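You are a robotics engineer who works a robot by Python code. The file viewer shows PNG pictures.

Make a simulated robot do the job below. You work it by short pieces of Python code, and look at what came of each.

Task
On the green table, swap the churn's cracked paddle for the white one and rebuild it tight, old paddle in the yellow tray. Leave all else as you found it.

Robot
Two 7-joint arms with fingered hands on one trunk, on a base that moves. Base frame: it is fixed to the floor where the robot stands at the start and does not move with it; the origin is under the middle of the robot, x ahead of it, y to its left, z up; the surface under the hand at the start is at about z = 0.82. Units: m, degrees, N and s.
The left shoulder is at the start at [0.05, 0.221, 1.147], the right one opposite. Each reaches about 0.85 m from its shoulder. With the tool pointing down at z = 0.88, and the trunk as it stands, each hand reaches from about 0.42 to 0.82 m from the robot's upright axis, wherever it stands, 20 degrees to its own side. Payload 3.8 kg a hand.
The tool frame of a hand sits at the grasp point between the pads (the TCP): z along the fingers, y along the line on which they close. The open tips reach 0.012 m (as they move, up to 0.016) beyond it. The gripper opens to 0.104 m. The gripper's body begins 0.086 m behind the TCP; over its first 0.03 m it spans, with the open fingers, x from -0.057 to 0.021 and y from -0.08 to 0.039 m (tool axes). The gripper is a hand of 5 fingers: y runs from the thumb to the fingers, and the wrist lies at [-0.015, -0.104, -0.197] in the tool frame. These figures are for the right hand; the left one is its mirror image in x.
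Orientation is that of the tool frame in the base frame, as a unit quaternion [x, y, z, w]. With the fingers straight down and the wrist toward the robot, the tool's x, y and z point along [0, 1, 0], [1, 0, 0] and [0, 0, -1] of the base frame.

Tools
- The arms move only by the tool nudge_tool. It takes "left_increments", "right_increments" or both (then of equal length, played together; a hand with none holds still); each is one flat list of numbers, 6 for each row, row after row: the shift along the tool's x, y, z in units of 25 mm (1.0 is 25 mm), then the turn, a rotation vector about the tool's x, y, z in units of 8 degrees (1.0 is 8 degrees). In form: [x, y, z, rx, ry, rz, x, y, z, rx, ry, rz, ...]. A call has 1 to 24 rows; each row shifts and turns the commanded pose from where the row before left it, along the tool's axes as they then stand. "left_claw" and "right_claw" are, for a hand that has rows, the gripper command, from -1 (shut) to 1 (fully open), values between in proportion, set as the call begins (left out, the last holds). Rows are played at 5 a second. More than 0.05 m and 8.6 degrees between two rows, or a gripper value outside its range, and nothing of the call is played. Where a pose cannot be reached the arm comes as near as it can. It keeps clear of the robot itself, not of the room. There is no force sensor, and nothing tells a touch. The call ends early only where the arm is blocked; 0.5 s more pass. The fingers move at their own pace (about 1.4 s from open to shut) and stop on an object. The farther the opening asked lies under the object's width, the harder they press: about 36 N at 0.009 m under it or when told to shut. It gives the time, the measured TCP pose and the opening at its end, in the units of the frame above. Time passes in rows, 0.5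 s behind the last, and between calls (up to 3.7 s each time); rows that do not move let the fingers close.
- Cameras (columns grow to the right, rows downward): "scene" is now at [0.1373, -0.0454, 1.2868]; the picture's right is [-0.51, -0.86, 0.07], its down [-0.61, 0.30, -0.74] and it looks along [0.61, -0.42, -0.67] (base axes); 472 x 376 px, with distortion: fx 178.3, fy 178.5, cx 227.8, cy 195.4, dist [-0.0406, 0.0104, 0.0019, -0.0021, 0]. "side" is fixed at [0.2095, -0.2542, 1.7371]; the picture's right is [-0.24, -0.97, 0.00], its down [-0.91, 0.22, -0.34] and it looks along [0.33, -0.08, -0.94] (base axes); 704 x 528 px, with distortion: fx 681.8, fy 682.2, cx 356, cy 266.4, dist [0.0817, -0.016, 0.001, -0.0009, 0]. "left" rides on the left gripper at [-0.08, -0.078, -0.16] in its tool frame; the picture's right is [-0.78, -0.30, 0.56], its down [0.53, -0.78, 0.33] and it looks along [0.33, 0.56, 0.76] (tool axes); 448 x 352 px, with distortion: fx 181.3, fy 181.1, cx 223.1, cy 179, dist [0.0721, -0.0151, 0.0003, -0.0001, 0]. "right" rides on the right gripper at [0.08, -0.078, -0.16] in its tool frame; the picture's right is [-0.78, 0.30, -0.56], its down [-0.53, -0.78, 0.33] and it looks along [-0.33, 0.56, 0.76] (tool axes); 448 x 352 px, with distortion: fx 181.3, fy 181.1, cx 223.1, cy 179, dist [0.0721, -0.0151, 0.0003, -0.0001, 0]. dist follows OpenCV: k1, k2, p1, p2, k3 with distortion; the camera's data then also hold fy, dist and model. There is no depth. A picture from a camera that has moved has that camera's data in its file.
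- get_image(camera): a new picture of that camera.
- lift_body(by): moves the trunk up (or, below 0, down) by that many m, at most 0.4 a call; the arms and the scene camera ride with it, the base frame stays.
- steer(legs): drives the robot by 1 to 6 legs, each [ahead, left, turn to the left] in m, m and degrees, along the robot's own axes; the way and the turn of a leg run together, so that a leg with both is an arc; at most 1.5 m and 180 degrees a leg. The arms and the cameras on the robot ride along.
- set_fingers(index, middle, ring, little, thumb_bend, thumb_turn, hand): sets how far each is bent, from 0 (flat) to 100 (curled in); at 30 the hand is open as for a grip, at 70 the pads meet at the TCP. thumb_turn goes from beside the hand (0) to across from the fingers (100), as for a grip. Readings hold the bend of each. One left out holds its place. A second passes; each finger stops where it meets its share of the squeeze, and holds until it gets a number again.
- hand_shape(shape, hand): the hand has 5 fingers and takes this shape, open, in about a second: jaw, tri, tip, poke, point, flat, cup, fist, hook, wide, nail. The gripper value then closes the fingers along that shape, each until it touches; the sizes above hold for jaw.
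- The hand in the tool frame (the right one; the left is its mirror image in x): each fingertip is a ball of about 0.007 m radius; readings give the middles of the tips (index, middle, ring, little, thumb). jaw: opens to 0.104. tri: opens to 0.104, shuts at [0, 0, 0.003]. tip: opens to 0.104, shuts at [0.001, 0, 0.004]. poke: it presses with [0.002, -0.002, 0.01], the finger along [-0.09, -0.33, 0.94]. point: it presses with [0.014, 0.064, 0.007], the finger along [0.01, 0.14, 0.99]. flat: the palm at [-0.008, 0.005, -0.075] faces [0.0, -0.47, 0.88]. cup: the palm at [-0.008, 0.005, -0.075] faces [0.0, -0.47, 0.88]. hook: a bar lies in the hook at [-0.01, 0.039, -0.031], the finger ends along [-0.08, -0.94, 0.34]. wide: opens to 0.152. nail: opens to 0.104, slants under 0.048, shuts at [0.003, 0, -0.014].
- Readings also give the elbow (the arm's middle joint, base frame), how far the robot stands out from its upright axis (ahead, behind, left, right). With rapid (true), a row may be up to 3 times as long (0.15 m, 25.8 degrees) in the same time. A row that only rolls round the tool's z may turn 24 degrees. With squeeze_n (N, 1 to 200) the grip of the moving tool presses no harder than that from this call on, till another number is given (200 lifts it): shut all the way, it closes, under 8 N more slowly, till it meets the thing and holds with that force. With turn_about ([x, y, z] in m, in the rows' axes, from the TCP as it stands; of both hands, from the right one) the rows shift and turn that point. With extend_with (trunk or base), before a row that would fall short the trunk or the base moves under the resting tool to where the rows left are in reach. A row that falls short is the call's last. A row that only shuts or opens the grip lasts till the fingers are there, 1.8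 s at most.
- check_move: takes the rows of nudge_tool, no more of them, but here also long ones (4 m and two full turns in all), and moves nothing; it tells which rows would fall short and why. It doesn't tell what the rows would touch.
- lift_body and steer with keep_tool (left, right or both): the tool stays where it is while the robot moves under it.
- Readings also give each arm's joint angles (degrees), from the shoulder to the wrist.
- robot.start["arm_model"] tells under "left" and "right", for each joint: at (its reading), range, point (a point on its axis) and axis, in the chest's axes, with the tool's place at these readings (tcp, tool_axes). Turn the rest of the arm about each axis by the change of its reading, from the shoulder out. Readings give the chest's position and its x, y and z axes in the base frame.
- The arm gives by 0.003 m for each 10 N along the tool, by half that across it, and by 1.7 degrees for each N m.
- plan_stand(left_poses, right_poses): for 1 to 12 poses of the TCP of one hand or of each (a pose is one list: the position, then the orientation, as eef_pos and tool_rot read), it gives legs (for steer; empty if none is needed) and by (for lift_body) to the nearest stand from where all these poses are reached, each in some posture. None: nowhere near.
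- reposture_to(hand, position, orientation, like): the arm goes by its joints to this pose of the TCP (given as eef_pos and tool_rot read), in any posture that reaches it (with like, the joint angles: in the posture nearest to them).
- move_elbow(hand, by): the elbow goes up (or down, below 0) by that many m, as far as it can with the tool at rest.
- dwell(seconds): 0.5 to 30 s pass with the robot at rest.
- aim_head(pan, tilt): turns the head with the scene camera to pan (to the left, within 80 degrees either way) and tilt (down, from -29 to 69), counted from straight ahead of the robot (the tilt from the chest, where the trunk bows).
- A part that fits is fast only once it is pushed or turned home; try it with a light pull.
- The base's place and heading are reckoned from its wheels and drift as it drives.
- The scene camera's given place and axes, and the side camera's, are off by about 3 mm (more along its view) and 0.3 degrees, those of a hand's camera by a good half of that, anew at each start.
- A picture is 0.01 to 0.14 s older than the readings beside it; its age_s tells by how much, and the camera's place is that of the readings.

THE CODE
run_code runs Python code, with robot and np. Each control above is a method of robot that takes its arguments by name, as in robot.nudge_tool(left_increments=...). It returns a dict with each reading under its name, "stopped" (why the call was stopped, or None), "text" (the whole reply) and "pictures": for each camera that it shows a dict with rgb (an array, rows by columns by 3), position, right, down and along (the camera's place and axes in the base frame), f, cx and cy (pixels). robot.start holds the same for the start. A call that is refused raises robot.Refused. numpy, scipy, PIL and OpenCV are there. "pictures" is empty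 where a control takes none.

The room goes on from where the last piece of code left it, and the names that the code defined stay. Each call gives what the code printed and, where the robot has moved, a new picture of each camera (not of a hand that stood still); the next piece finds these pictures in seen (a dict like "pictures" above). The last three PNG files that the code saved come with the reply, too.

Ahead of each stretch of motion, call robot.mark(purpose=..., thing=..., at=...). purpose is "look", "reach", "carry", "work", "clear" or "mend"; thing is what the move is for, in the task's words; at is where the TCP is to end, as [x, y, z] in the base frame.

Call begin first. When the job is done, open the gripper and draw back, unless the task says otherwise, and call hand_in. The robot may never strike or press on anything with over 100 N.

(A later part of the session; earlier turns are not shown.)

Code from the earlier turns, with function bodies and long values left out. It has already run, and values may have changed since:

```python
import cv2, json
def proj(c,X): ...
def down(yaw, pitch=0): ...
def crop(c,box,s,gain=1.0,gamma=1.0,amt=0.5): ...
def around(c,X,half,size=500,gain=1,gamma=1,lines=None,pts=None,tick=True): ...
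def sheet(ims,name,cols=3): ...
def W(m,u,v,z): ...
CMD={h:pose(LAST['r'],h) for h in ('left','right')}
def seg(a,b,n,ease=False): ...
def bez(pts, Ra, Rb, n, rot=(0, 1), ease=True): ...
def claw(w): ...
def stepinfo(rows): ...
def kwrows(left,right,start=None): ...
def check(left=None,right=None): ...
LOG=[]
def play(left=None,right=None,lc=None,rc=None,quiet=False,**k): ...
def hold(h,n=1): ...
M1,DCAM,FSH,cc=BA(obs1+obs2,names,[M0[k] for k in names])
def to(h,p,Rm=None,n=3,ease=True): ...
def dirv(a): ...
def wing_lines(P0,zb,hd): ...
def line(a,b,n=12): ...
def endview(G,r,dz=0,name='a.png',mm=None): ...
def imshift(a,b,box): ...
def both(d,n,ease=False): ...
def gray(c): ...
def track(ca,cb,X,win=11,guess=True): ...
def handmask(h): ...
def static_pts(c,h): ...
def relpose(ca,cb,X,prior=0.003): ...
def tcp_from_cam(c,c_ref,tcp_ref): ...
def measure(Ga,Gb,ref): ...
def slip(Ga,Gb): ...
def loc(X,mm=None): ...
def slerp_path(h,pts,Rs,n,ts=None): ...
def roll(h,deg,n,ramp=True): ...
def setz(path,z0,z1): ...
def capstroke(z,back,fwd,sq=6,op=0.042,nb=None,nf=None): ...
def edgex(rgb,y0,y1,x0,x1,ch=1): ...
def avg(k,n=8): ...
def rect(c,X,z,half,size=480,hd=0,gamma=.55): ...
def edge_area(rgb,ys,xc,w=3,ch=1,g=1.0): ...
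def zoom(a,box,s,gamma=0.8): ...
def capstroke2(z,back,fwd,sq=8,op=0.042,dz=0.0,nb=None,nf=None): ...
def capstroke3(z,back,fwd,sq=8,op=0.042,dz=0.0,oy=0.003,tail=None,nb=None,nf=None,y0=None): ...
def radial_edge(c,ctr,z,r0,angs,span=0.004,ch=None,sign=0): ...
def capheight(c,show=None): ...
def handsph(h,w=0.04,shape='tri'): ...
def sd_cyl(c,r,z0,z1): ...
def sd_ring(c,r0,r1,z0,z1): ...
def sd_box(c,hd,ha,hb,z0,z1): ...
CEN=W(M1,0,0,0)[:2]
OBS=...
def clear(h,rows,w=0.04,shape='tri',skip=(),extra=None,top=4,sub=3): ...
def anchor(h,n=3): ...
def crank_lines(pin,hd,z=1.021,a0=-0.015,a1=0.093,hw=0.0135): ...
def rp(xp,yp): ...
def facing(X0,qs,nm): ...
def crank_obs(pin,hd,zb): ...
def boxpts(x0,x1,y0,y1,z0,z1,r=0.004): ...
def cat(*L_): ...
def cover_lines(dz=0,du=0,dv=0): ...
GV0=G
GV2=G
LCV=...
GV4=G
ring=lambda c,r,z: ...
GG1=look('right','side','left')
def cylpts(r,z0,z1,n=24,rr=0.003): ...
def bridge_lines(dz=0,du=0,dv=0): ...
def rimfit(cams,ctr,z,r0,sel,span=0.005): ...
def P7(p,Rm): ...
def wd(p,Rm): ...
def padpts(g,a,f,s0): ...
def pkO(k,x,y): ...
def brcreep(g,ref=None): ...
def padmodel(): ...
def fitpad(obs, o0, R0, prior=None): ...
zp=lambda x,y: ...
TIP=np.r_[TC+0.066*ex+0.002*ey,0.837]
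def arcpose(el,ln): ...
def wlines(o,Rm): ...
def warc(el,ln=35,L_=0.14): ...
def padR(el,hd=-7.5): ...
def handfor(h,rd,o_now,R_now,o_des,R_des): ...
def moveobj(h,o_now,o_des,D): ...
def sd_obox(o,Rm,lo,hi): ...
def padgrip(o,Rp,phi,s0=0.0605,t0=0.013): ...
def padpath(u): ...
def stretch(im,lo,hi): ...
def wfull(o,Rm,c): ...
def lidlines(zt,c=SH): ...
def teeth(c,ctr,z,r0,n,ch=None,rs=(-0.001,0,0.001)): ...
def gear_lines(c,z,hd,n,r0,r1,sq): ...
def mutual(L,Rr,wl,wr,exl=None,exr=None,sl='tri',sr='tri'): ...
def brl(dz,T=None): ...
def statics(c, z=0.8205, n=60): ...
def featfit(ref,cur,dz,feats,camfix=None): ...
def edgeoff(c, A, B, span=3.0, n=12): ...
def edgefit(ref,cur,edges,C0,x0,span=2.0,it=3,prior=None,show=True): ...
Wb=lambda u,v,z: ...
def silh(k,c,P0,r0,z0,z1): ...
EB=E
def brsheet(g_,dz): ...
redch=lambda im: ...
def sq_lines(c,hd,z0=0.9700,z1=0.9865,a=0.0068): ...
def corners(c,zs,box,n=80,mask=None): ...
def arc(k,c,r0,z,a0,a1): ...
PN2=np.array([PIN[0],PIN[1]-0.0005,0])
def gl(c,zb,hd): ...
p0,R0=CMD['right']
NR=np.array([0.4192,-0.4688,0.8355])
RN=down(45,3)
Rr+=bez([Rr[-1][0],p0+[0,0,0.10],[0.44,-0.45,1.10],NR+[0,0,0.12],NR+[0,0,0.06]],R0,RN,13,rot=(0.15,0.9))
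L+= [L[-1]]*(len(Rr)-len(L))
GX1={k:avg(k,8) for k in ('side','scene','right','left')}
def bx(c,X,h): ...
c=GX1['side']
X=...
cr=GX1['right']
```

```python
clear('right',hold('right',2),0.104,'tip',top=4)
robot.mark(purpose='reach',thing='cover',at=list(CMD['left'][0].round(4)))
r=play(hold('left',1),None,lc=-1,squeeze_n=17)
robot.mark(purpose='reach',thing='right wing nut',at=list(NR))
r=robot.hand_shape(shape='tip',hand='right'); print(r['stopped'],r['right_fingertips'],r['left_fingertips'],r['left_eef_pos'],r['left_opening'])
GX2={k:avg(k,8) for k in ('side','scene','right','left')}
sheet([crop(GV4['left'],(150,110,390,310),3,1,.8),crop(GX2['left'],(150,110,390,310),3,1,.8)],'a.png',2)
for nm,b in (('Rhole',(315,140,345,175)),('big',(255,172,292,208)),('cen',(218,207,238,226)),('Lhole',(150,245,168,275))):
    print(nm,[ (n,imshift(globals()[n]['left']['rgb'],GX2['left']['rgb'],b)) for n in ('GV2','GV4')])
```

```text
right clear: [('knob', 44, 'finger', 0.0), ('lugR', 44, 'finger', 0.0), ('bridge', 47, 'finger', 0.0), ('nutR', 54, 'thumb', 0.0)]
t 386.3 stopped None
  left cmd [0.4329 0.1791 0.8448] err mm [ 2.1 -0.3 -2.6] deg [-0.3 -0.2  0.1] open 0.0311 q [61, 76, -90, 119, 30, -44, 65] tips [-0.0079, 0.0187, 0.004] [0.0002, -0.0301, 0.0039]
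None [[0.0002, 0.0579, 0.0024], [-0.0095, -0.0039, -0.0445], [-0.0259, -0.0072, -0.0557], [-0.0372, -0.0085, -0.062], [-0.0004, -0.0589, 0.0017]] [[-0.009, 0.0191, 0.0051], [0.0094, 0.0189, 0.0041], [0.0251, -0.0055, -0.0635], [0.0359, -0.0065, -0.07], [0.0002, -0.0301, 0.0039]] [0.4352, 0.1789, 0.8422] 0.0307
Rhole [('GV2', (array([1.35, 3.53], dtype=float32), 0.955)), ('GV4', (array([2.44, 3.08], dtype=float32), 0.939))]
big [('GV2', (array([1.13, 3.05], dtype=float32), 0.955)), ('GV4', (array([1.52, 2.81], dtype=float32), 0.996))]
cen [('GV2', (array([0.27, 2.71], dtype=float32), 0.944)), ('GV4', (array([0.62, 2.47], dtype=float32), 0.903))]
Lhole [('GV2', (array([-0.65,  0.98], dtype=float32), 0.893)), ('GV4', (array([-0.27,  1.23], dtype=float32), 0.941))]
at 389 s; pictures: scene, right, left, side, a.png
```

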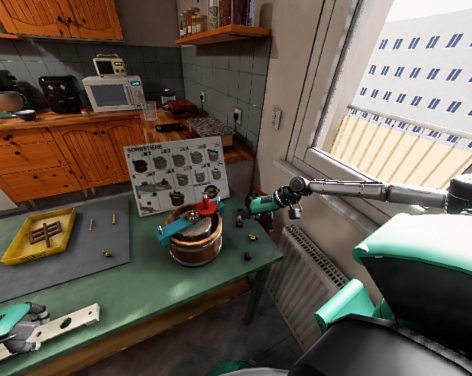

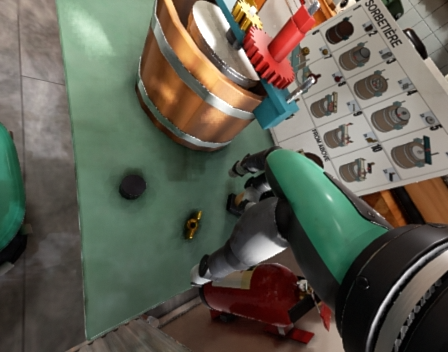

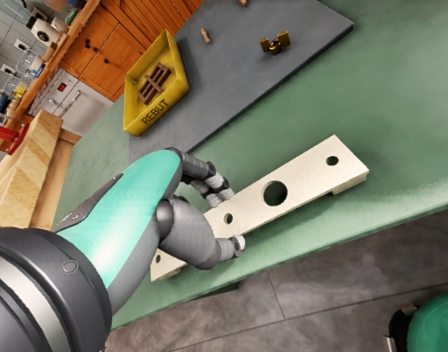

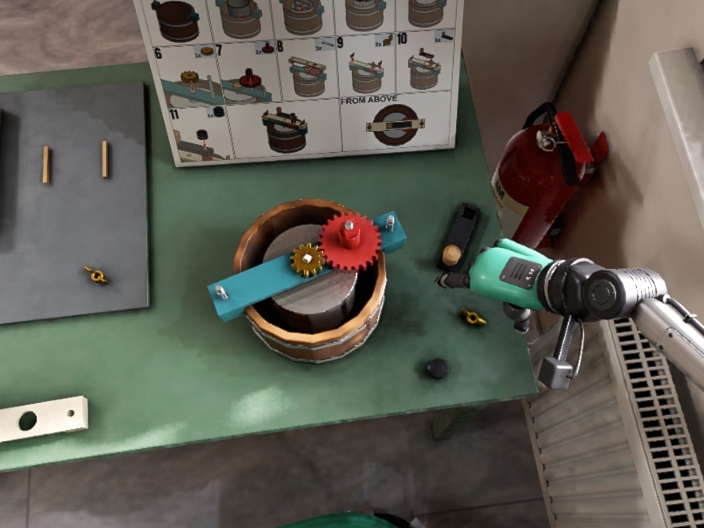

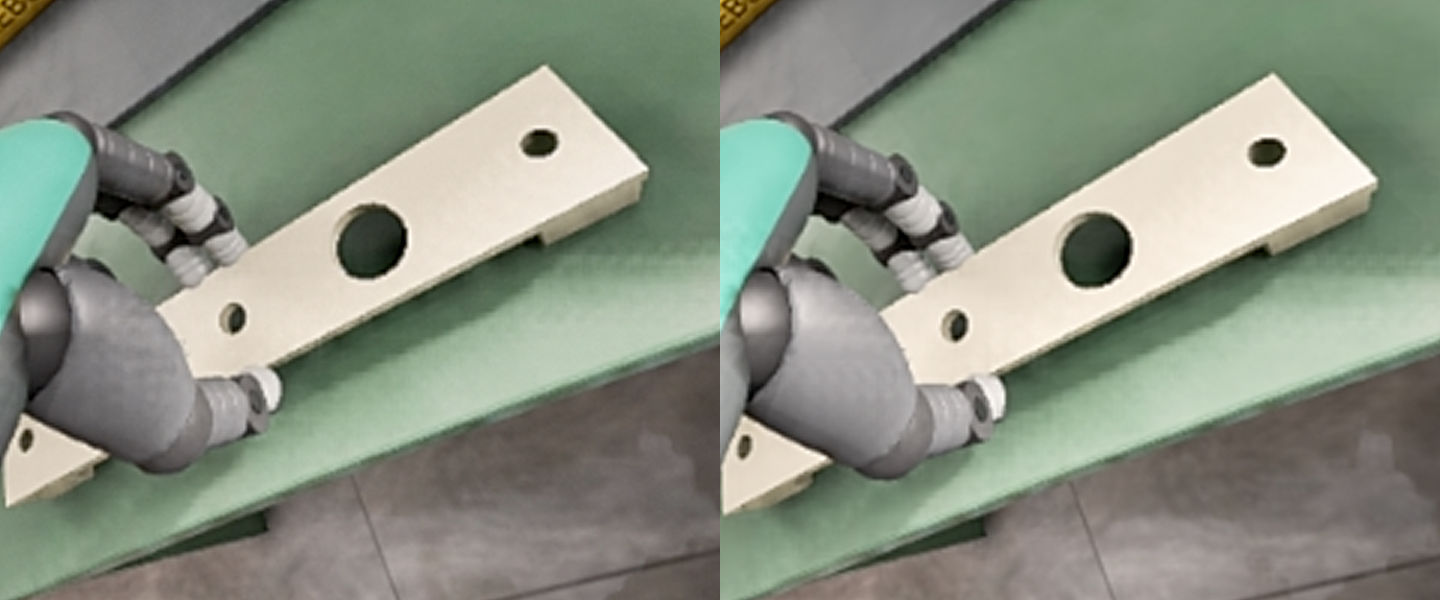

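```python
def nutfit(G,ks,P0,zb,hd):
    ims=[]
    for k in ks: ims.append(around(G[k],np.r_[P0[:2],zb+0.01],0.03,600,gamma=.6,lines=wing_lines(P0,zb,hd)))
    return ims
NL=np.array([0.6005,0.019,0.8295+0.0154])
ims=nutfit(GX2,('side','right'),NR,0.8205,45)+nutfit(GX2,('side','left'),NL,0.8295,45)
sheet(ims,'a.png',2)
print(TIP)
for l in LOG:
    if l[0]<125 and ((l[1]=='right' and np.linalg.norm(l[2][0][:2]-[0.52,-0.3717])<0.03) or (l[1]=='left' and np.linalg.norm(l[2][0][:2]-[0.482,-0.159])<0.03)):
        Rm=l[2][1]; print(l[0],l[1],l[2][0].round(4),'yaw',round(np.degrees(np.arctan2(Rm[1,1],Rm[0,1]))),l[3].round(1),l[4].round(1))
```

```text
[0.87599641 0.21066816 0.837     ]
12.5 left [ 0.484 -0.159  1.034] yaw -120 [1.7 1.1 1.2] [ 0.   0.  -0.1]
12.5 right [ 0.5217 -0.3722  1.034 ] yaw -50 [-0.9  1.1  0.4] [ 0.1 -0.1  0.2]
13.8 left [ 0.482  -0.1591  1.0035] yaw -120 [-3.1 -0.9  0.4] [ 0.1  0.2 -0.1]
13.8 right [ 0.52   -0.3717  1.0035] yaw -50 [ 0.4 -0.6  1.9] [ 0.1 -0.1  0.2]
15.9 left [ 0.482  -0.1591  1.0035] yaw -120 [-2.1  0.9  0.5] [ 0.2  0.2 -0. ]
15.9 right [ 0.52   -0.3717  1.0035] yaw -50 [ 1.1 -0.9  4.5] [-0.2 -0.5 -0. ]
17.6 left [ 0.482  -0.1591  1.0035] yaw -120 [-1.4 -1.   0. ] [ 0.1  0.2 -0.1]
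17.6 right [ 0.52   -0.3717  1.0035] yaw -50 [-0.9 -0.3  3.1] [ 0.2 -0.2  0.2]
18.5 left [ 0.482  -0.1591  1.0012] yaw -120 [-0.6  0.2 -0.1] [ 0.2  0.2 -0.2]
18.5 right [ 0.52   -0.3717  1.0012] yaw -50 [0.2 1.1 1.8] [0.4 0.1 0.2]
20.2 left [ 0.482  -0.1591  1.0012] yaw -120 [-1.   0.2  0.5] [ 0.4  0.1 -0. ]
20.2 right [ 0.52   -0.3717  1.0012] yaw -50 [ 0.3 -0.1  1.7] [ 0.3 -0.   0.2]
22.8 left [ 0.4825 -0.1591  1.003 ] yaw -48 [ 0.5 -1.3 -0.7] [-0.2  0.1 -0. ]
22.8 right [ 0.52   -0.3717  1.002 ] yaw 4 [ 0.6 -0.3  0.9] [-0.  -0.2 -0.4]
26.0 left [ 0.482  -0.1591  1.0035] yaw 60 [ 1.7  1.2 -0.1] [ 0.3 -0.2  0.3]
26.0 right [ 0.52   -0.3717  1.003 ] yaw 70 [0.7 0.2 0.2] [-0.  -0.2  0.3]
38.1 left [ 0.4579 -0.1737  1.0133] yaw 0 [ 1.1 -1.   0.8] [ 0.1 -0.2 -0.2]
42.9 left [ 0.464  -0.1507  1.0148] yaw 0 [3.6 2.5 0.5] [ 0.1 -0.2  0. ]
42.9 right [ 0.5136 -0.3882  1.0148] yaw 50 [-0.9 -0.2  1.4] [-0.1  0.   0.3]
47.0 left [ 0.464  -0.1507  1.0148] yaw 0 [2.6 0.2 2.2] [ 0.1 -0.2  0. ]
47.0 right [ 0.5136 -0.3882  1.0148] yaw 50 [0.3 1.5 1.3] [-0.1  0.   0.3]
48.4 left [ 0.482  -0.1591  1.0062] yaw -15 [0.6 0.5 0.1] [-0.2 -0.  -0. ]
48.4 right [ 0.52   -0.3717  1.011 ] yaw 68 [ 0.5  1.1 -0.1] [-0.3 -0.1 -0. ]
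49.2 left [ 0.4815 -0.1596  1.0062] yaw -15 [ 0.   1.1 -0.1] [-0.3  0.  -0.1]
49.2 right [ 0.52   -0.3724  1.011 ] yaw 62 [ 0.2  0.2 -0.6] [ 0.1 -0.3  0.1]
52.4 left [ 0.4815 -0.1596  1.0062] yaw -15 [ 0.1 -0.9 -0.1] [-0.3  0.  -0.1]
52.4 right [ 0.52   -0.3724  1.011 ] yaw 62 [-0.5  0.8 -0.1] [ 0.  -0.1  0.1]
53.7 left [ 0.4815 -0.1596  1.0122] yaw -15 [-0.1 -0.1 -0.2] [-0.3  0.  -0.1]
53.7 right [ 0.52   -0.3724  1.017 ] yaw 62 [-1.4  0.9 -1.1] [ 0.  -0.1  0.1]
64.7 left [ 0.4808 -0.153   0.97  ] yaw 10 [-0.2 -0.1  0.2] [ 0.  -0.1 -0.1]
64.7 right [ 0.521  -0.3778  0.97  ] yaw 10 [ 1.5 -1.4 -0.2] [ 0.1 -0.   0.1]
65.4 left [ 0.4811 -0.1545  0.9693] yaw 10 [ 0.3 -0.3  0.8] [-0.1 -0.2 -0.3]
65.4 right [ 0.5199 -0.375   0.97  ] yaw 10 [ 1.4 -0.2 -0.1] [ 0.1 -0.   0.1]
66.9 left [ 0.4811 -0.1545  0.9693] yaw 10 [ 0.3 -0.5  0.4] [0.1 0.  0.3]
66.9 right [ 0.5199 -0.375   0.97  ] yaw 10 [ 1.5 -4.   1.3] [-0.  -0.  -0.6]
68.2 right [ 0.5192 -0.3751  0.9695] yaw 10 [-0.6  0.  -0.6] [ 0.2 -0.1  0. ]
70.4 left [ 0.4811 -0.1545  0.9693] yaw 10 [ 0.7 -0.5  0.6] [ 0.  -0.1 -0. ]
70.4 right [ 0.5192 -0.3751  0.9695] yaw 10 [ 0.6 -1.2  0.2] [ 0.2 -0.1  0. ]
71.5 left [ 0.4811 -0.1545  0.9763] yaw 10 [-0.5  0.1 -1.4] [ 0.  -0.1 -0. ]
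71.5 right [ 0.5192 -0.3751  0.9765] yaw 10 [ 1.2 -0.9  0.1] [ 0.2 -0.1  0. ]
72.4 left [ 0.4811 -0.1545  0.9713] yaw 10 [ 0.   0.7 -2.4] [ 0.  -0.1 -0. ]
74.5 left [ 0.4811 -0.1545  0.9678] yaw 10 [-0.9  1.2  0.9] [ 0.  -0.1  0. ]
74.5 right [ 0.5192 -0.3751  0.9685] yaw 10 [-0.1 -0.1  0.8] [ 0.1 -0.   0.1]
75.8 left [ 0.4811 -0.1545  0.9678] yaw 10 [-0.5  1.1  0.7] [ 0.2 -0.1 -0. ]
75.8 right [ 0.5192 -0.3751  0.9685] yaw 10 [ 0.  -0.5  0.8] [ 0.1 -0.   0.1]
76.7 left [ 0.4811 -0.1545  0.9678] yaw 10 [-0.5  1.1  0.7] [ 0.2 -0.1 -0. ]
76.7 right [ 0.5192 -0.3751  0.9685] yaw 10 [ 0.  -0.5  0.8] [ 0.1 -0.  -0. ]
78.0 left [ 0.4811 -0.1545  0.9728] yaw 10 [-0.2  0.6 -1.4] [-0.   0.1  0.1]
78.0 right [ 0.5192 -0.3751  0.9735] yaw 10 [ 0.  -1.2 -3. ] [0.1 0.1 0.1]
78.7 left [ 0.4811 -0.1545  0.9733] yaw 10 [-0.4 -0.8 -1. ] [-0.2  0.1  0.1]
78.7 right [ 0.5192 -0.3751  0.976 ] yaw 10 [ 0.7 -1.8 -2.9] [0.1 0.1 0. ]
80.4 left [ 0.4811 -0.1545  0.9833] yaw 10 [-1.3  0.1  1. ] [ 0.1 -0.3  0.2]
80.4 right [ 0.5192 -0.3751  0.986 ] yaw 10 [ 0.4 -2.3  2.9] [ 0.2 -0.3  0.1]
82.3 left [ 0.4811 -0.1545  0.9683] yaw 10 [-2.2  0.9  9.7] [-0.4 -0.2  0.1]
82.3 right [ 0.5192 -0.3751  0.97  ] yaw 10 [-1.1  0.1  6.2] [ 0.2 -0.5  0.2]
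84.7 right [ 0.5192 -0.3751  0.97  ] yaw 10 [-1.1 -1.4  0.3] [ 0.2 -0.3  0.1]
85.4 left [ 0.4811 -0.1545  0.9753] yaw 10 [-1.4  0.7  2.4] [-0.2 -0.1  0.3]
86.3 left [ 0.4811 -0.1545  0.9753] yaw 10 [-0.7 -0.   3. ] [-0.2 -0.2 -0. ]
88.2 left [ 0.4811 -0.1545  0.9703] yaw 10 [-0.8  1.1  8.4] [-0.3 -0.3  0.1]
89.1 left [ 0.4811 -0.1545  0.9778] yaw 10 [-1.2  0.8  0.5] [0.1 0.  0.1]
90.9 left [ 0.4811 -0.1545  0.9778] yaw 10 [-1.1  0.8  2. ] [ 0.  -0.1  0. ]
at 389 s; pictures: a.png
```

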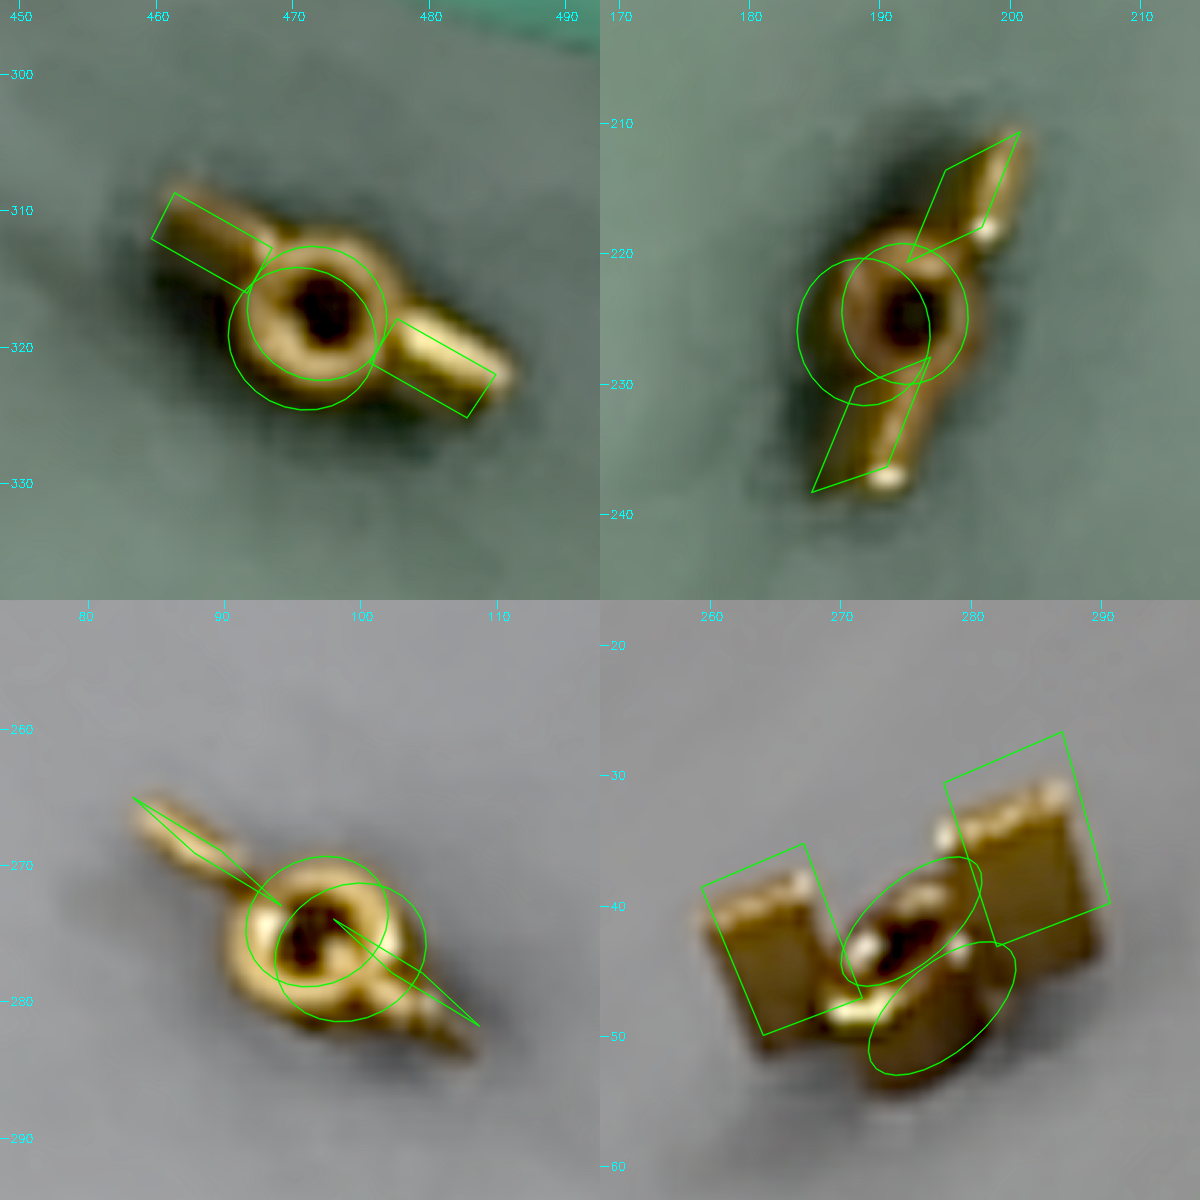

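```python
NR=np.array([0.4192,-0.4692,0.8360]); RN=down(45.5,0)
NL=np.array([0.5994,0.0197,0.8449])
p0,R0=CMD['left']; PC=np.array([0.504,-0.2637,1.066]); RC=down(10.13)
L=bez([p0,p0+[0,0,0.10],p0+[0.01,-0.01,0.30],[0.49,-0.10,1.11],PC+[0,0,0.035],PC],R0,RC,22,rot=(0.2,0.85))
Rr=to('right',NR,RN,8); Rr=hold('right',4)+Rr; Rr+=[Rr[-1]]*(len(L)-len(Rr))
clear('left',L,0.036,'tri',skip=('coverP','floor'),extra=LCV,top=6)
clear('right',Rr,0.05,'tip',skip=('nutR',),top=5)
mutual(L,Rr,0.036,0.05,exl=LCV,sr='tip')
check(L,Rr)
```

```text
left clear: [('pin', 26, 'LOAD', 21.0), ('hub', 33, 'LOAD', 21.0), ('studL', 42, 'LOAD', 21.0), ('studR', 42, 'LOAD', 21.0), ('gear', 63, 'LOAD', 21.0), ('shaft', 70, 'thumb', 21.0)]
right clear: [('knob', 26, 'curled', 11.0), ('crank', 44, 'curled', 11.0), ('lugR', 60, 'finger', 5.0), ('bridge', 62, 'finger', 0.0), ('cap', 69, 'finger', 11.0)]
mutual mm [487, 484, 479, 473, 465, 453, 439, 421, 397, 369, 339, 305, 271, 238, 210, 186, 167, 154, 144, 136, 131, 127]
{'left_increments': (22, np.float64(43.4), np.float64(1.0)), 'right_increments': (22, np.float64(9.2), np.float64(0.5))}
every row is in reach
left fingertips at the last pose, as now bent (base frame): [[0.524, -0.269, 1.062], [0.521, -0.251, 1.062], [0.494, -0.239, 1.13], [0.492, -0.228, 1.136], [0.474, -0.269, 1.063]]
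right fingertips at the last pose, as now bent (base frame): [[0.458, -0.426, 0.834], [0.421, -0.477, 0.883], [0.431, -0.491, 0.892], [0.439, -0.5, 0.898], [0.376, -0.511, 0.835]]
at 391 s; pictures: scene, side
```

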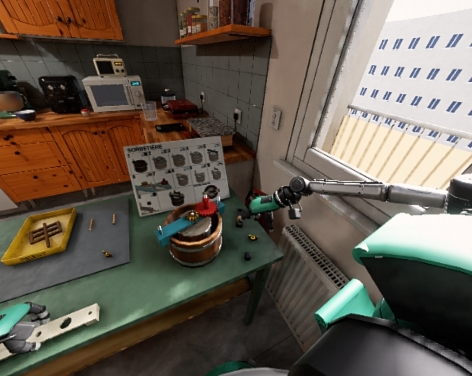

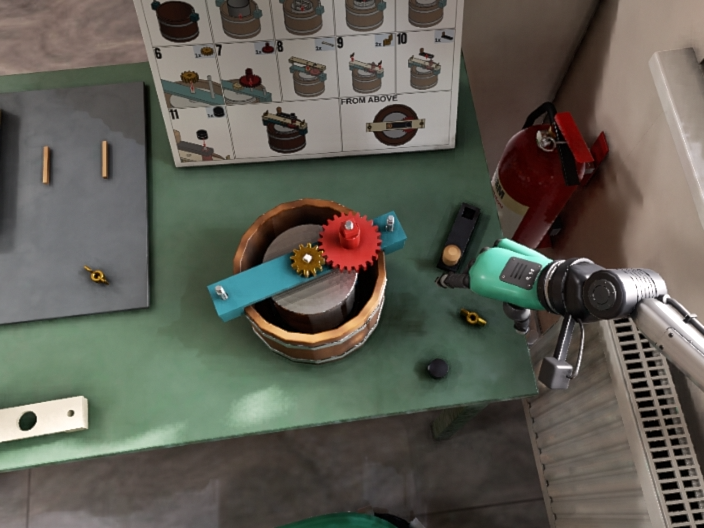

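```python
PC=np.array([0.504,-0.2637,1.048])
L=bez([p0,p0+[0,0,0.10],p0+[0.01,-0.01,0.32],[0.50,-0.16,1.12],PC+[0,0,0.06],PC],R0,RC,24,rot=(0.2,0.8))
Rr=hold('right',4)+to('right',NR,RN,8); Rr+=[Rr[-1]]*(len(L)-len(Rr))
b=clear('left',L,0.036,'tri',skip=('coverP','floor'),extra=LCV,top=6)
print({k:stepinfo(v) for k,v in kwrows(L,Rr).items()})
assert min(v[0] for v in b.values())>0.006
robot.mark(purpose='carry',thing='cover onto the churn',at=list(PC))
r=play(L,Rr,rc=claw(0.05))
GX3={k:avg(k,8) for k in ('side','scene','right','left')}
sheet([crop(GV2['left'],(150,110,390,310),3,1,.8),crop(GX3['left'],(150,110,390,310),3,1,.8),around(GX3['right'],NR,0.04,600,gamma=.6,lines=wing_lines(NR,0.8205,45.5)),around(GX3['side'],np.r_[CEN[:2],1.03],0.15,600,gamma=.7,lines=cover_lines(0.057))],'a.png',2)
```

```text
left clear: [('pin', 8, 'LOAD', 23.0), ('hub', 15, 'LOAD', 23.0), ('studL', 24, 'LOAD', 23.0), ('studR', 24, 'LOAD', 23.0), ('gear', 45, 'LOAD', 23.0), ('shaft', 53, 'LOAD', 23.0)]
{'left_increments': (24, np.float64(41.1), np.float64(1.0)), 'right_increments': (24, np.float64(9.2), np.float64(0.5))}
t 396.7 stopped None
  left cmd [ 0.504  -0.2637  1.048 ] err mm [ 2.2 -0.1  0.5] deg [ 0.  -0.2  0. ] open 0.0303 q [95, -9, -90, 71, 54, -90, 90] tips [-0.009, 0.0191, 0.0051] [0.0002, -0.0301, 0.0039]
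  right cmd [ 0.4192 -0.4692  0.836 ] err mm [-1.5  0.1  0.6] deg [ 0.2 -0.1 -0.3] open 0.05 q [83, 84, -112, 98, 120, -29, -56] tips [0.0, 0.0321, 0.0037] [0.0004, -0.0334, 0.0038]
at 397 s; pictures: scene, right, left, side, a.png
```

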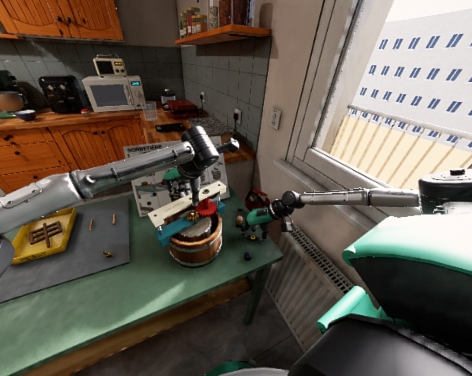

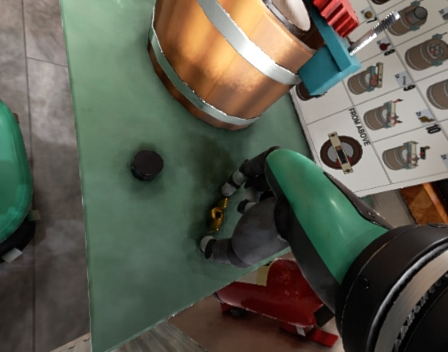

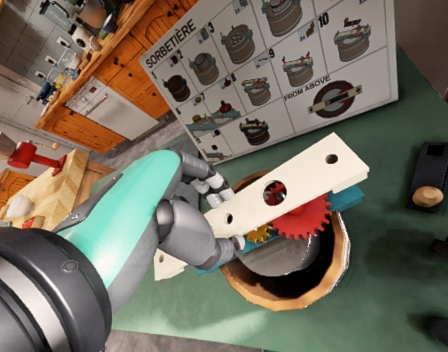

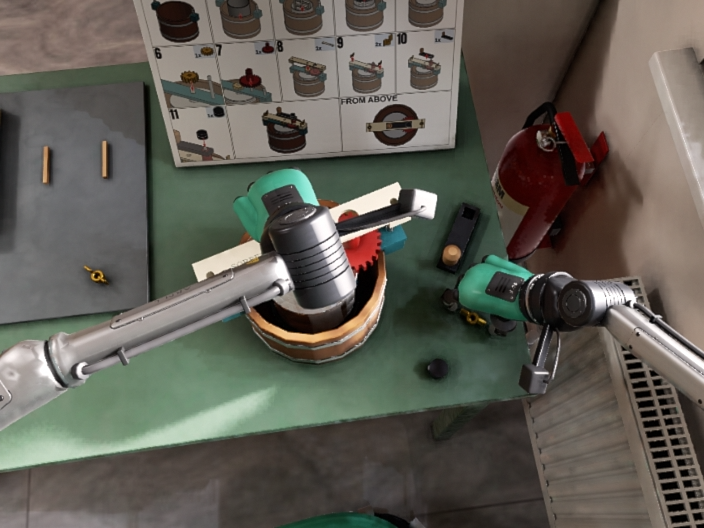

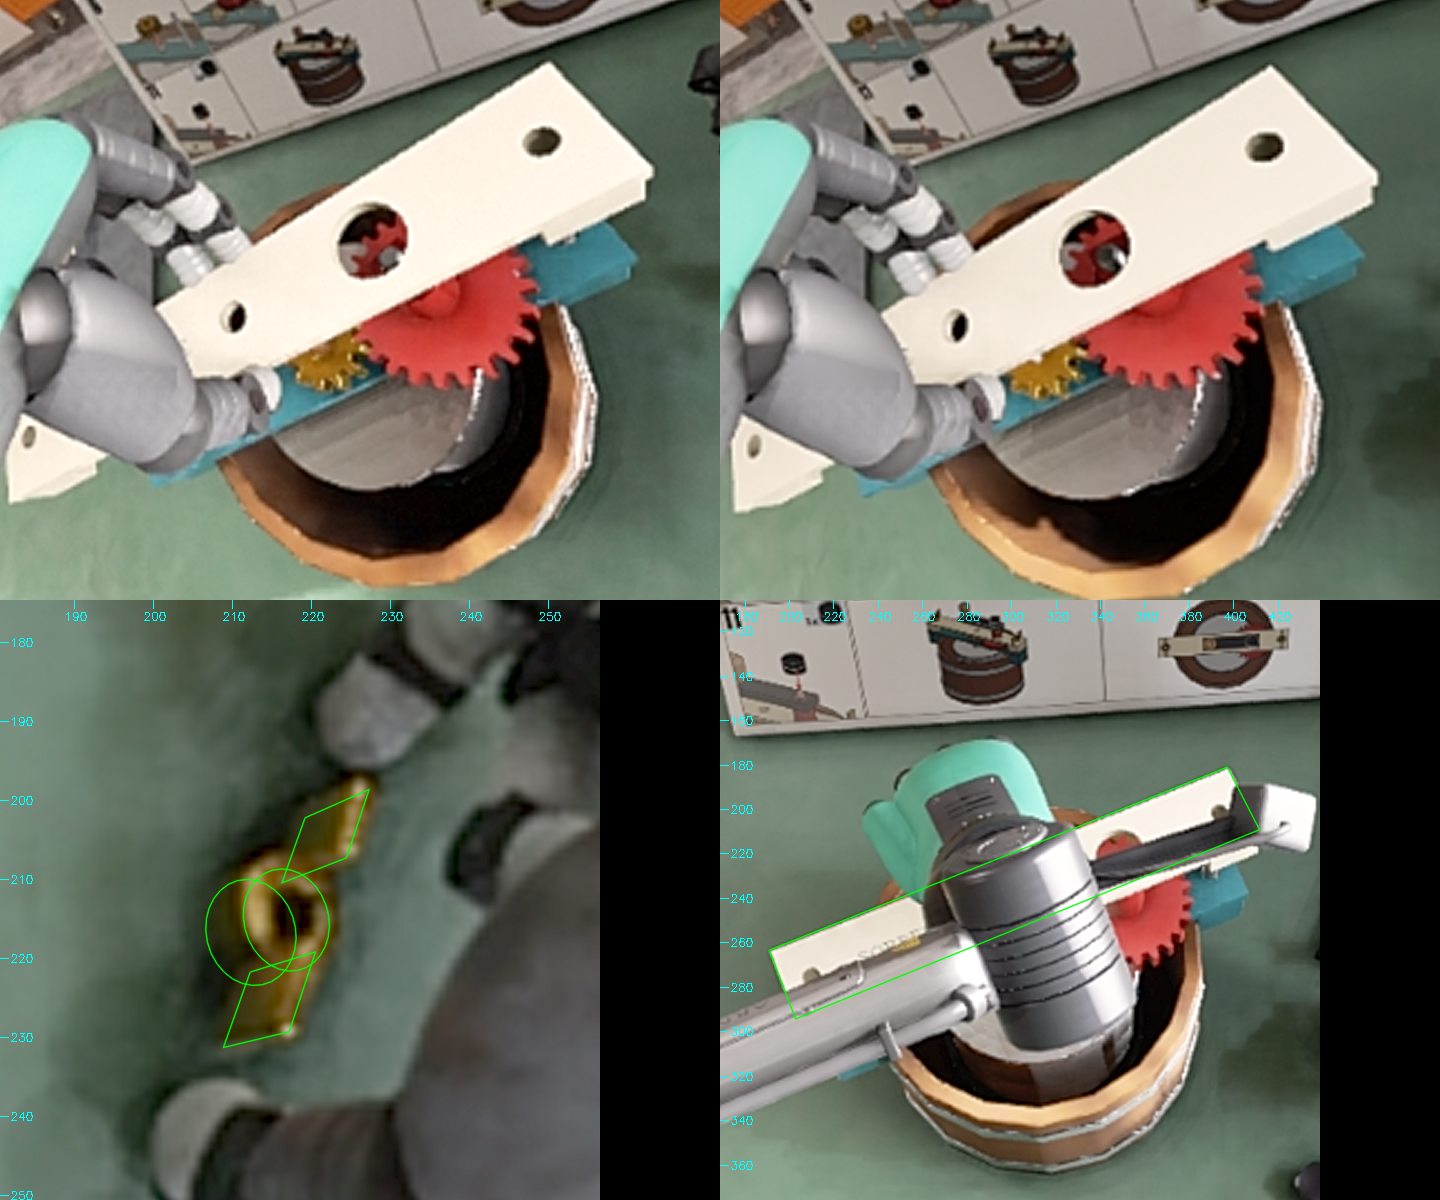

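```python
print([ (j['range']) for j in robot.start['arm_model']['left']['joints']] if 'joints' in robot.start['arm_model']['left'] else robot.start['arm_model']['left'])
print(EB)
zt=0.9913; hl=0.1222; hw=0.0192
ECs=[('side',W(M1,-.118,hw,zt),W(M1,-.09,hw,zt)),('side',W(M1,-.088,hw,zt),W(M1,-.062,hw,zt)),('side',W(M1,.045,hw,zt),W(M1,.08,hw,zt)),('side',W(M1,.085,hw,zt),W(M1,.118,hw,zt)),
     ('side',W(M1,-hl,.0,zt),W(M1,-hl,.016,zt)),('side',W(M1,hl,.011,zt),W(M1,hl,.017,zt))]
ECl=[('left',W(M1,.02,hw,zt),W(M1,.035,hw,zt)),('left',W(M1,.085,hw,zt),W(M1,.118,hw,zt)),('left',W(M1,hl,-.016,zt),W(M1,hl,.016,zt)),('left',W(M1,-hl,-.015,zt),W(M1,-hl,.005,zt))]
def showE(G,E,f=lambda X:X,name='a.png',sz=900):
    ims=[]
    for k in dict.fromkeys(e[0] for e in E):
        ims.append(around(G[k],f(np.r_[CEN[:2],zt]),0.14,sz,gamma=.8,lines=[np.array([f(A_),f(B_)]) for kk,A_,B_ in E if kk==k]))
    return ims
sheet(showE(GV0,ECs+ECl)+showE(GX3,ECs+ECl,lambda X:X+[0,0,0.057]),'a.png',2)
```

```text
{'at': [84.01, 10.34, -45.97, 96.81, 37.29, -115.17, 53.07], 'range': [[-66.0, 170.0], [-23.0, 147.0], [-147.0, 147.0], [2.0, 144.0], [-164.0, 164.0], [-115.0, 115.0], [-172.0, 172.0]], 'point': [[0.0397, 0.1522, 0.0002], [0.0397, 0.2212, 0.0002], [0.1254, 0.237, -0.0088], [0.3313, 0.2527, -0.0097], [0.3695, 0.1796, 0.0616], [0.3881, 0.0182, 0.2145], [0.4271, 0.0183, 0.1756]], 'axis': [[0.0, -1.0, 0.0001], [0.1041, 0.0001, 0.9946], [-0.9784, -0.1795, 0.1025], [0.0492, -0.6838, -0.728], [-0.0833, 0.7235, -0.6853], [-0.5639, -0.6012, -0.5662], [-0.7082, -0.0007, 0.706]], 'slides': [False, False, False, False, False, False, False], 'tcp': [0.5193, 0.0033, 0.0339], 'tool_axes': [[-0.0008, 1.0, 0.0001], [0.99, 0.0008, 0.1407], [0.1407, 0.0002, -0.99]]}
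[('right', array([ 0.50649704, -0.38733884,  0.9676    ]), array([ 0.51831003, -0.38522854,  0.9676    ])), ('right', array([ 0.52618535, -0.38382167,  0.9676    ]), array([ 0.53799834, -0.38171137,  0.9676    ])), ('right', array([ 0.50069469, -0.36907459,  0.9676    ]), array([ 0.49858439, -0.3572616 ,  0.9676    ])), ('right', array([ 0.49823268, -0.35529277,  0.9676    ]), array([ 0.49541895, -0.33954212,  0.9676    ])), ('right', array([ 0.49067077, -0.31296291,  0.9676    ]), array([ 0.4880329 , -0.29819667,  0.9676    ])), ('right', array([ 0.53412848, -0.34583277,  0.9596    ]), array([ 0.53061131, -0.32614446,  0.9596    ])), ('right', array([ 0.52885273, -0.3163003 ,  0.9596    ]), array([ 0.52357698, -0.28676784,  0.9596    ])), ('right', array([ 0.49544063, -0.14348282,  0.9676    ]), array([ 0.48559648, -0.14524141,  0.9676    ])), ('right', array([ 0.50159469, -0.1637159 ,  0.9596    ]), array([ 0.49825339, -0.14501201,  0.9596    ])), ('side', array([ 0.46474789, -0.14795001,  0.9676    ]), array([ 0.49428036, -0.14267427,  0.9676    ])), ('side', array([ 0.49842925, -0.14599642,  0.9676    ]), array([ 0.50247399, -0.16863798,  0.9676    ])), ('side', array([ 0.50423257, -0.17848213,  0.9676    ]), array([ 0.50862903, -0.20309252,  0.9676    ])), ('side', array([ 0.4669299 , -0.18006681,  0.9596    ]), array([ 0.47396424, -0.21944343,  0.9596    ])), ('side', array([ 0.4880329 , -0.29819667,  0.9596    ]), array([ 0.49155006, -0.31788498,  0.9596    ])), ('side', array([ 0.49295693, -0.32576031,  0.9596    ]), array([ 0.4964741 , -0.34544862,  0.9596    ])), ('side', array([ 0.52445627, -0.29168992,  0.9676    ]), array([ 0.52709415, -0.30645615,  0.9676    ])), ('scene', array([ 0.49895682, -0.14894967,  0.9676    ]), array([ 0.50862903, -0.20309252,  0.9676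    ])), ('scene', array([ 0.53061131, -0.32614446,  0.9676    ]), array([ 0.53588706, -0.35567692,  0.9676    ])), ('scene', array([ 0.4678092 , -0.18498889,  0.9596    ]), array([ 0.4774814 , -0.23913174,  0.9596    ])), ('scene', array([ 0.48979148, -0.30804083,  0.9596    ]), array([ 0.49682581, -0.34741745,  0.9596    ])), ('right', array([ 0.50933647, -0.32051233,  0.998     ]), array([ 0.50933647, -0.32051233,  1.012     ])), ('right', array([ 0.5105939, -0.3136262,  0.998    ]), array([ 0.5105939, -0.3136262,  1.012    ])), ('side', array([ 0.51123694, -0.31495065,  0.985     ]), array([ 0.51123694, -0.31495065,  1.01      ])), ('side', array([ 0.50969343, -0.32218788,  0.985     ]), array([ 0.50969343, -0.32218788,  1.01      ]))]
at 397 s; pictures: a.png
```

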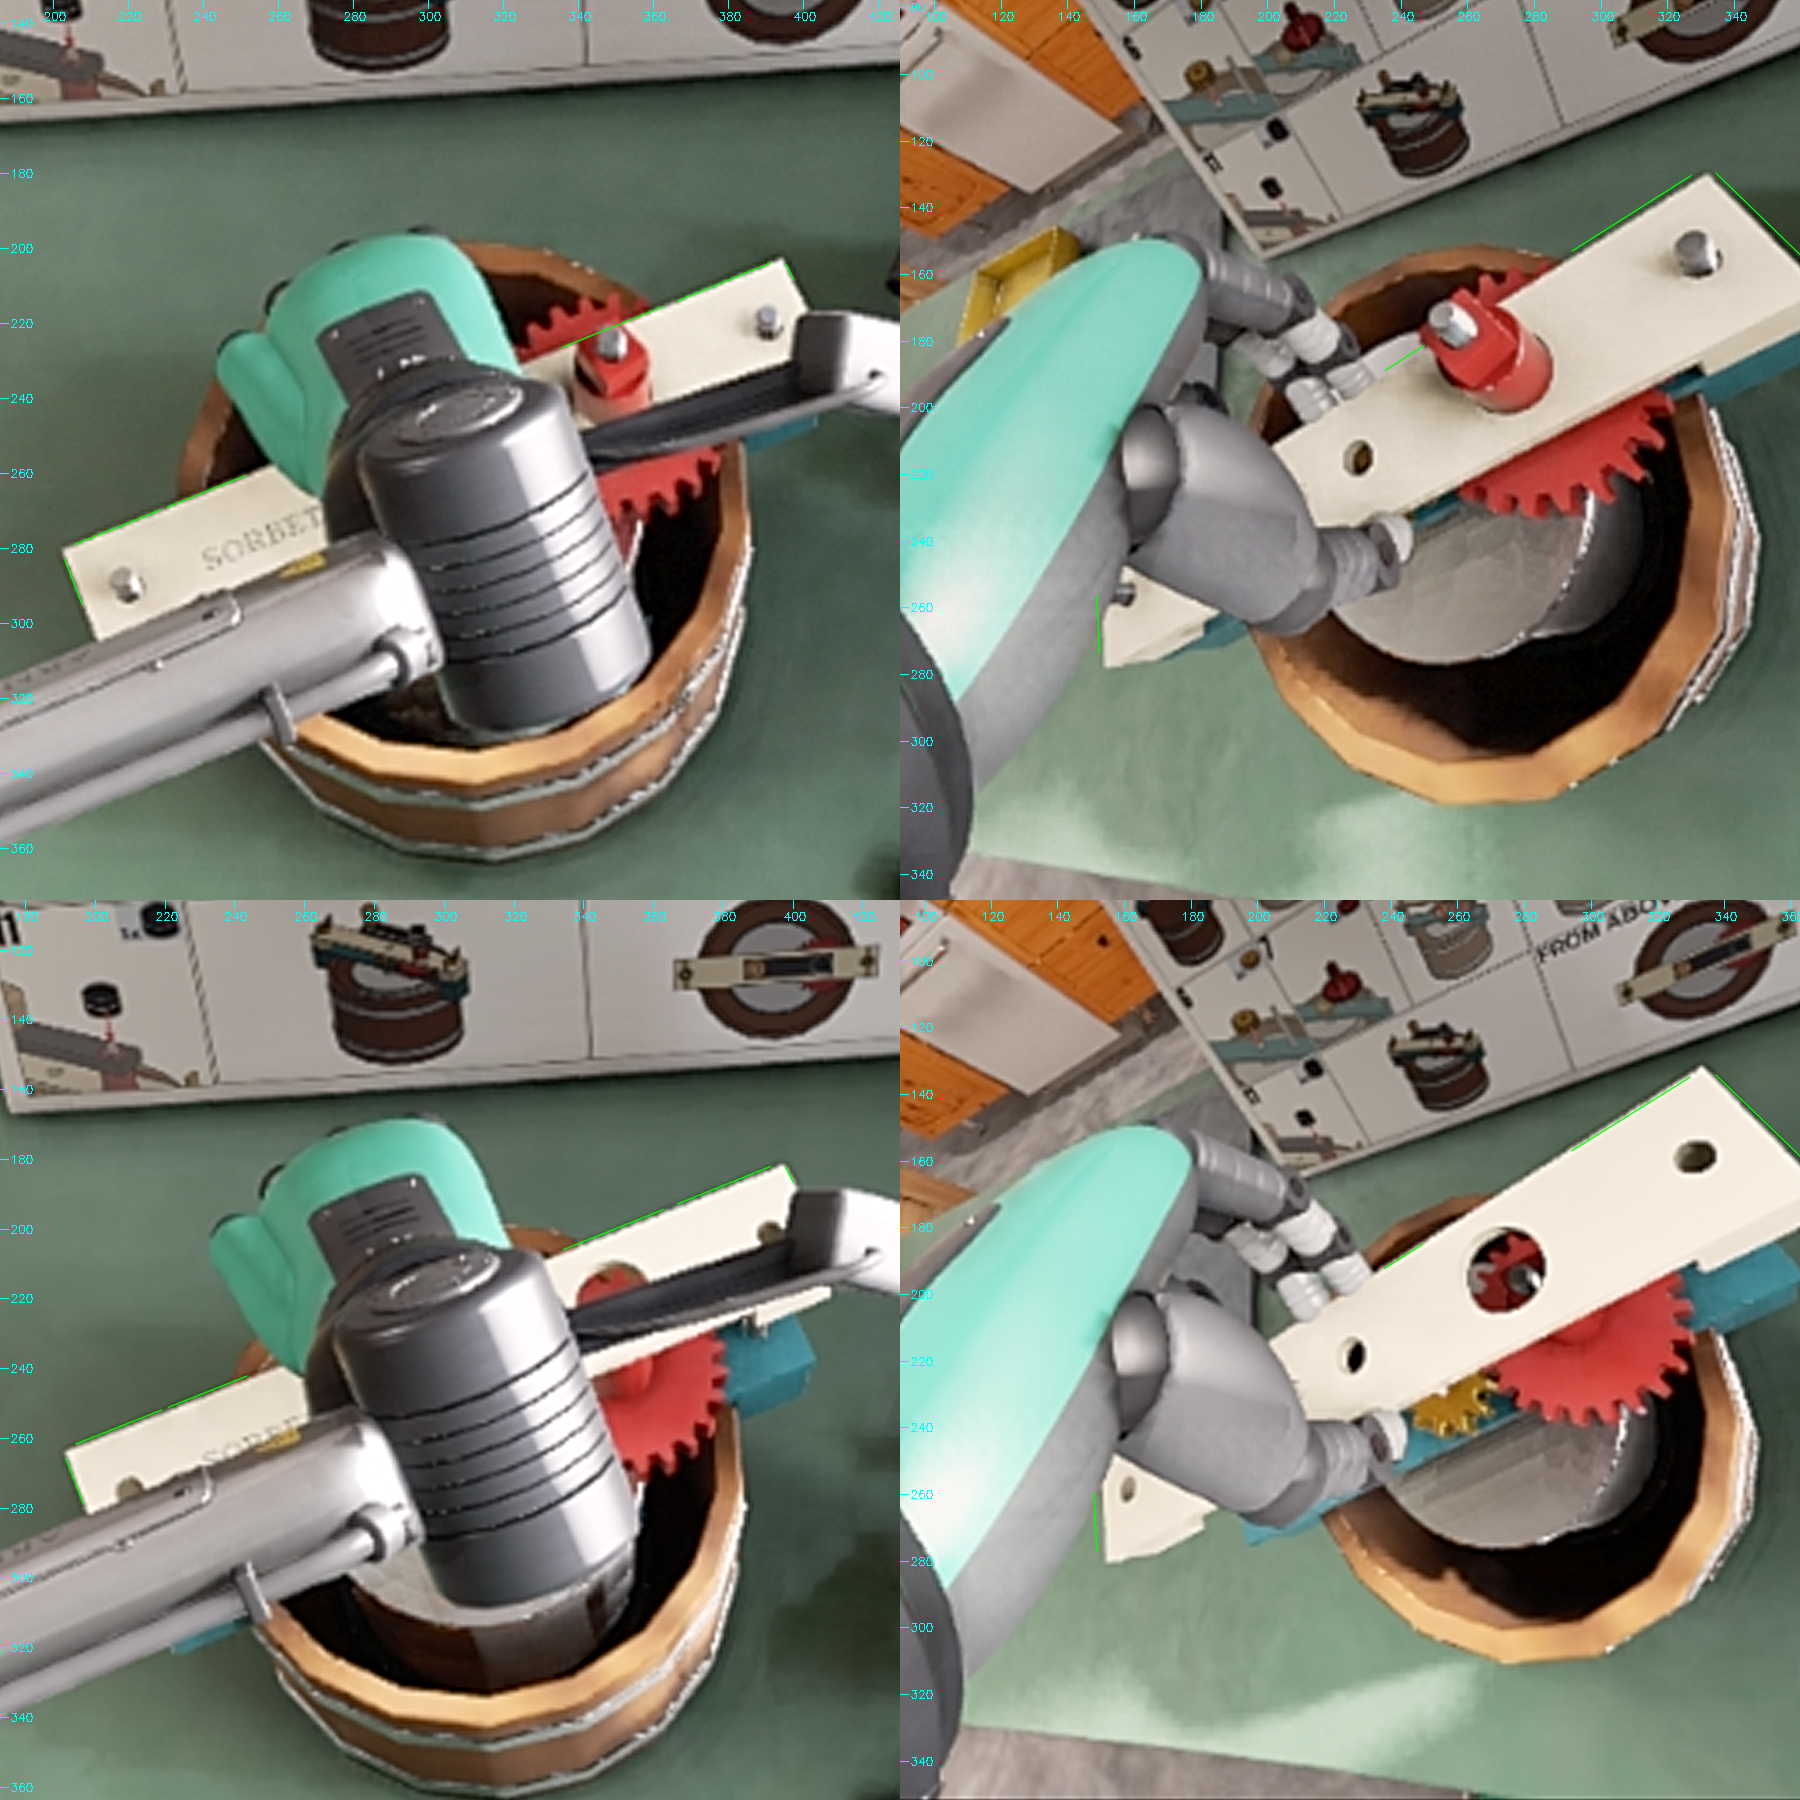

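```python
def pshift(ca,cb,Xa,Xb,half,size=64,hd=0):
    # shift (base xy) of the patch on a level plane between picture a (about Xa) and picture b (about Xb)
    a=rect(ca,Xa,Xa[2],half,size,hd,.6); b=rect(cb,Xb,Xb[2],half,size,hd,.6)
    g=lambda im:(im.astype(np.float32)@np.array([.5,.3,.2],np.float32))
    w=np.eye(2,3,dtype=np.float32); cc,w=cv2.findTransformECC(g(a),g(b),w,cv2.MOTION_TRANSLATION,(3,200,1e-6),None,3)
    s=2*half/(size-1); return (w[0,2]*dirv(hd-90)-w[1,2]*dirv(hd))*s,cc
def camerr(ca,cb,pts,show=True):
    A_=[];b_=[]
    for X,half in pts:
        X=np.array(X,float)
        try: s,cc=pshift(ca,cb,X,X,half)
        except Exception as e: print('fail',X); continue
        d=X-cb['position']
        if show: print(X.round(3),(s[:2]*1000).round(2),round(cc,3))
        if cc>0.85:
            A_+=[[1,0,-d[0]/d[2]],[0,1,-d[1]/d[2]]]; b_+=[s[0],s[1]]
    A_+=[[0,0,0.15]]; b_+=[0]
    x=np.linalg.lstsq(np.array(A_),np.array(b_),rcond=None)[0]; return x   # camera b is read too far by x
ST=[(W(M1,0.06,-0.033,0.980),0.010),(W(M1,0.085,-0.02,0.980),0.008),(W(M1,0.118,-0.017,0.9676),0.008),(W(M1,0.06,-0.07,0.948),0.018),(W(M1,0.0,-0.088,0.948),0.02),(W(M1,0.0,-0.02,0.9807),0.006),([0.52,-0.4625,0.835],0.02)]
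e21=camerr(GV2['left'],GX3['left'],ST); print(e21*1000)
e10=camerr(GV0['left'],GV2['left'],[ST[0],ST[3],ST[4],ST[6]]); print(e10*1000)
e20=camerr(GV0['left'],GX3['left'],[ST[0],ST[3],ST[4],ST[6]]); print(e20*1000)
```

```text
[ 0.479 -0.33   0.98 ] [ 2.88 -0.97] 0.973
[ 0.496 -0.353  0.98 ] [ 2.9  -1.06] 0.835
[ 0.505 -0.385  0.968] [ 3.87 -0.65] 0.809
[ 0.443 -0.337  0.948] [2.03 0.2 ] 0.959
[ 0.414 -0.281  0.948] [ 2.15 -1.35] 0.992
[ 0.481 -0.269  0.981] [ 1.88 -0.28] 0.759
[ 0.52  -0.462  0.835] [ 3.93 -1.21] 0.979
[ 2.66428446 -0.89805732  1.34973251]
[ 0.479 -0.33   0.98 ] [0.97 2.55] 0.932
[ 0.443 -0.337  0.948] [-0.51  1.99] 0.959
[ 0.414 -0.281  0.948] [-1.07  2.54] 0.992
[ 0.52  -0.462  0.835] [-5.63 -4.02] 0.726
[-0.30309142  1.7225672   3.90604506]
[ 0.479 -0.33   0.98 ] [3.73 1.35] 0.9
[ 0.443 -0.337  0.948] [1.25 2.23] 0.952
[ 0.414 -0.281  0.948] [0.97 1.6 ] 0.994
[ 0.52  -0.462  0.835] [-0.43 -5.97] 0.707
[1.92549138 1.07302603 4.08205423]
at 397 s; pictures: none, as the robot has not moved
```

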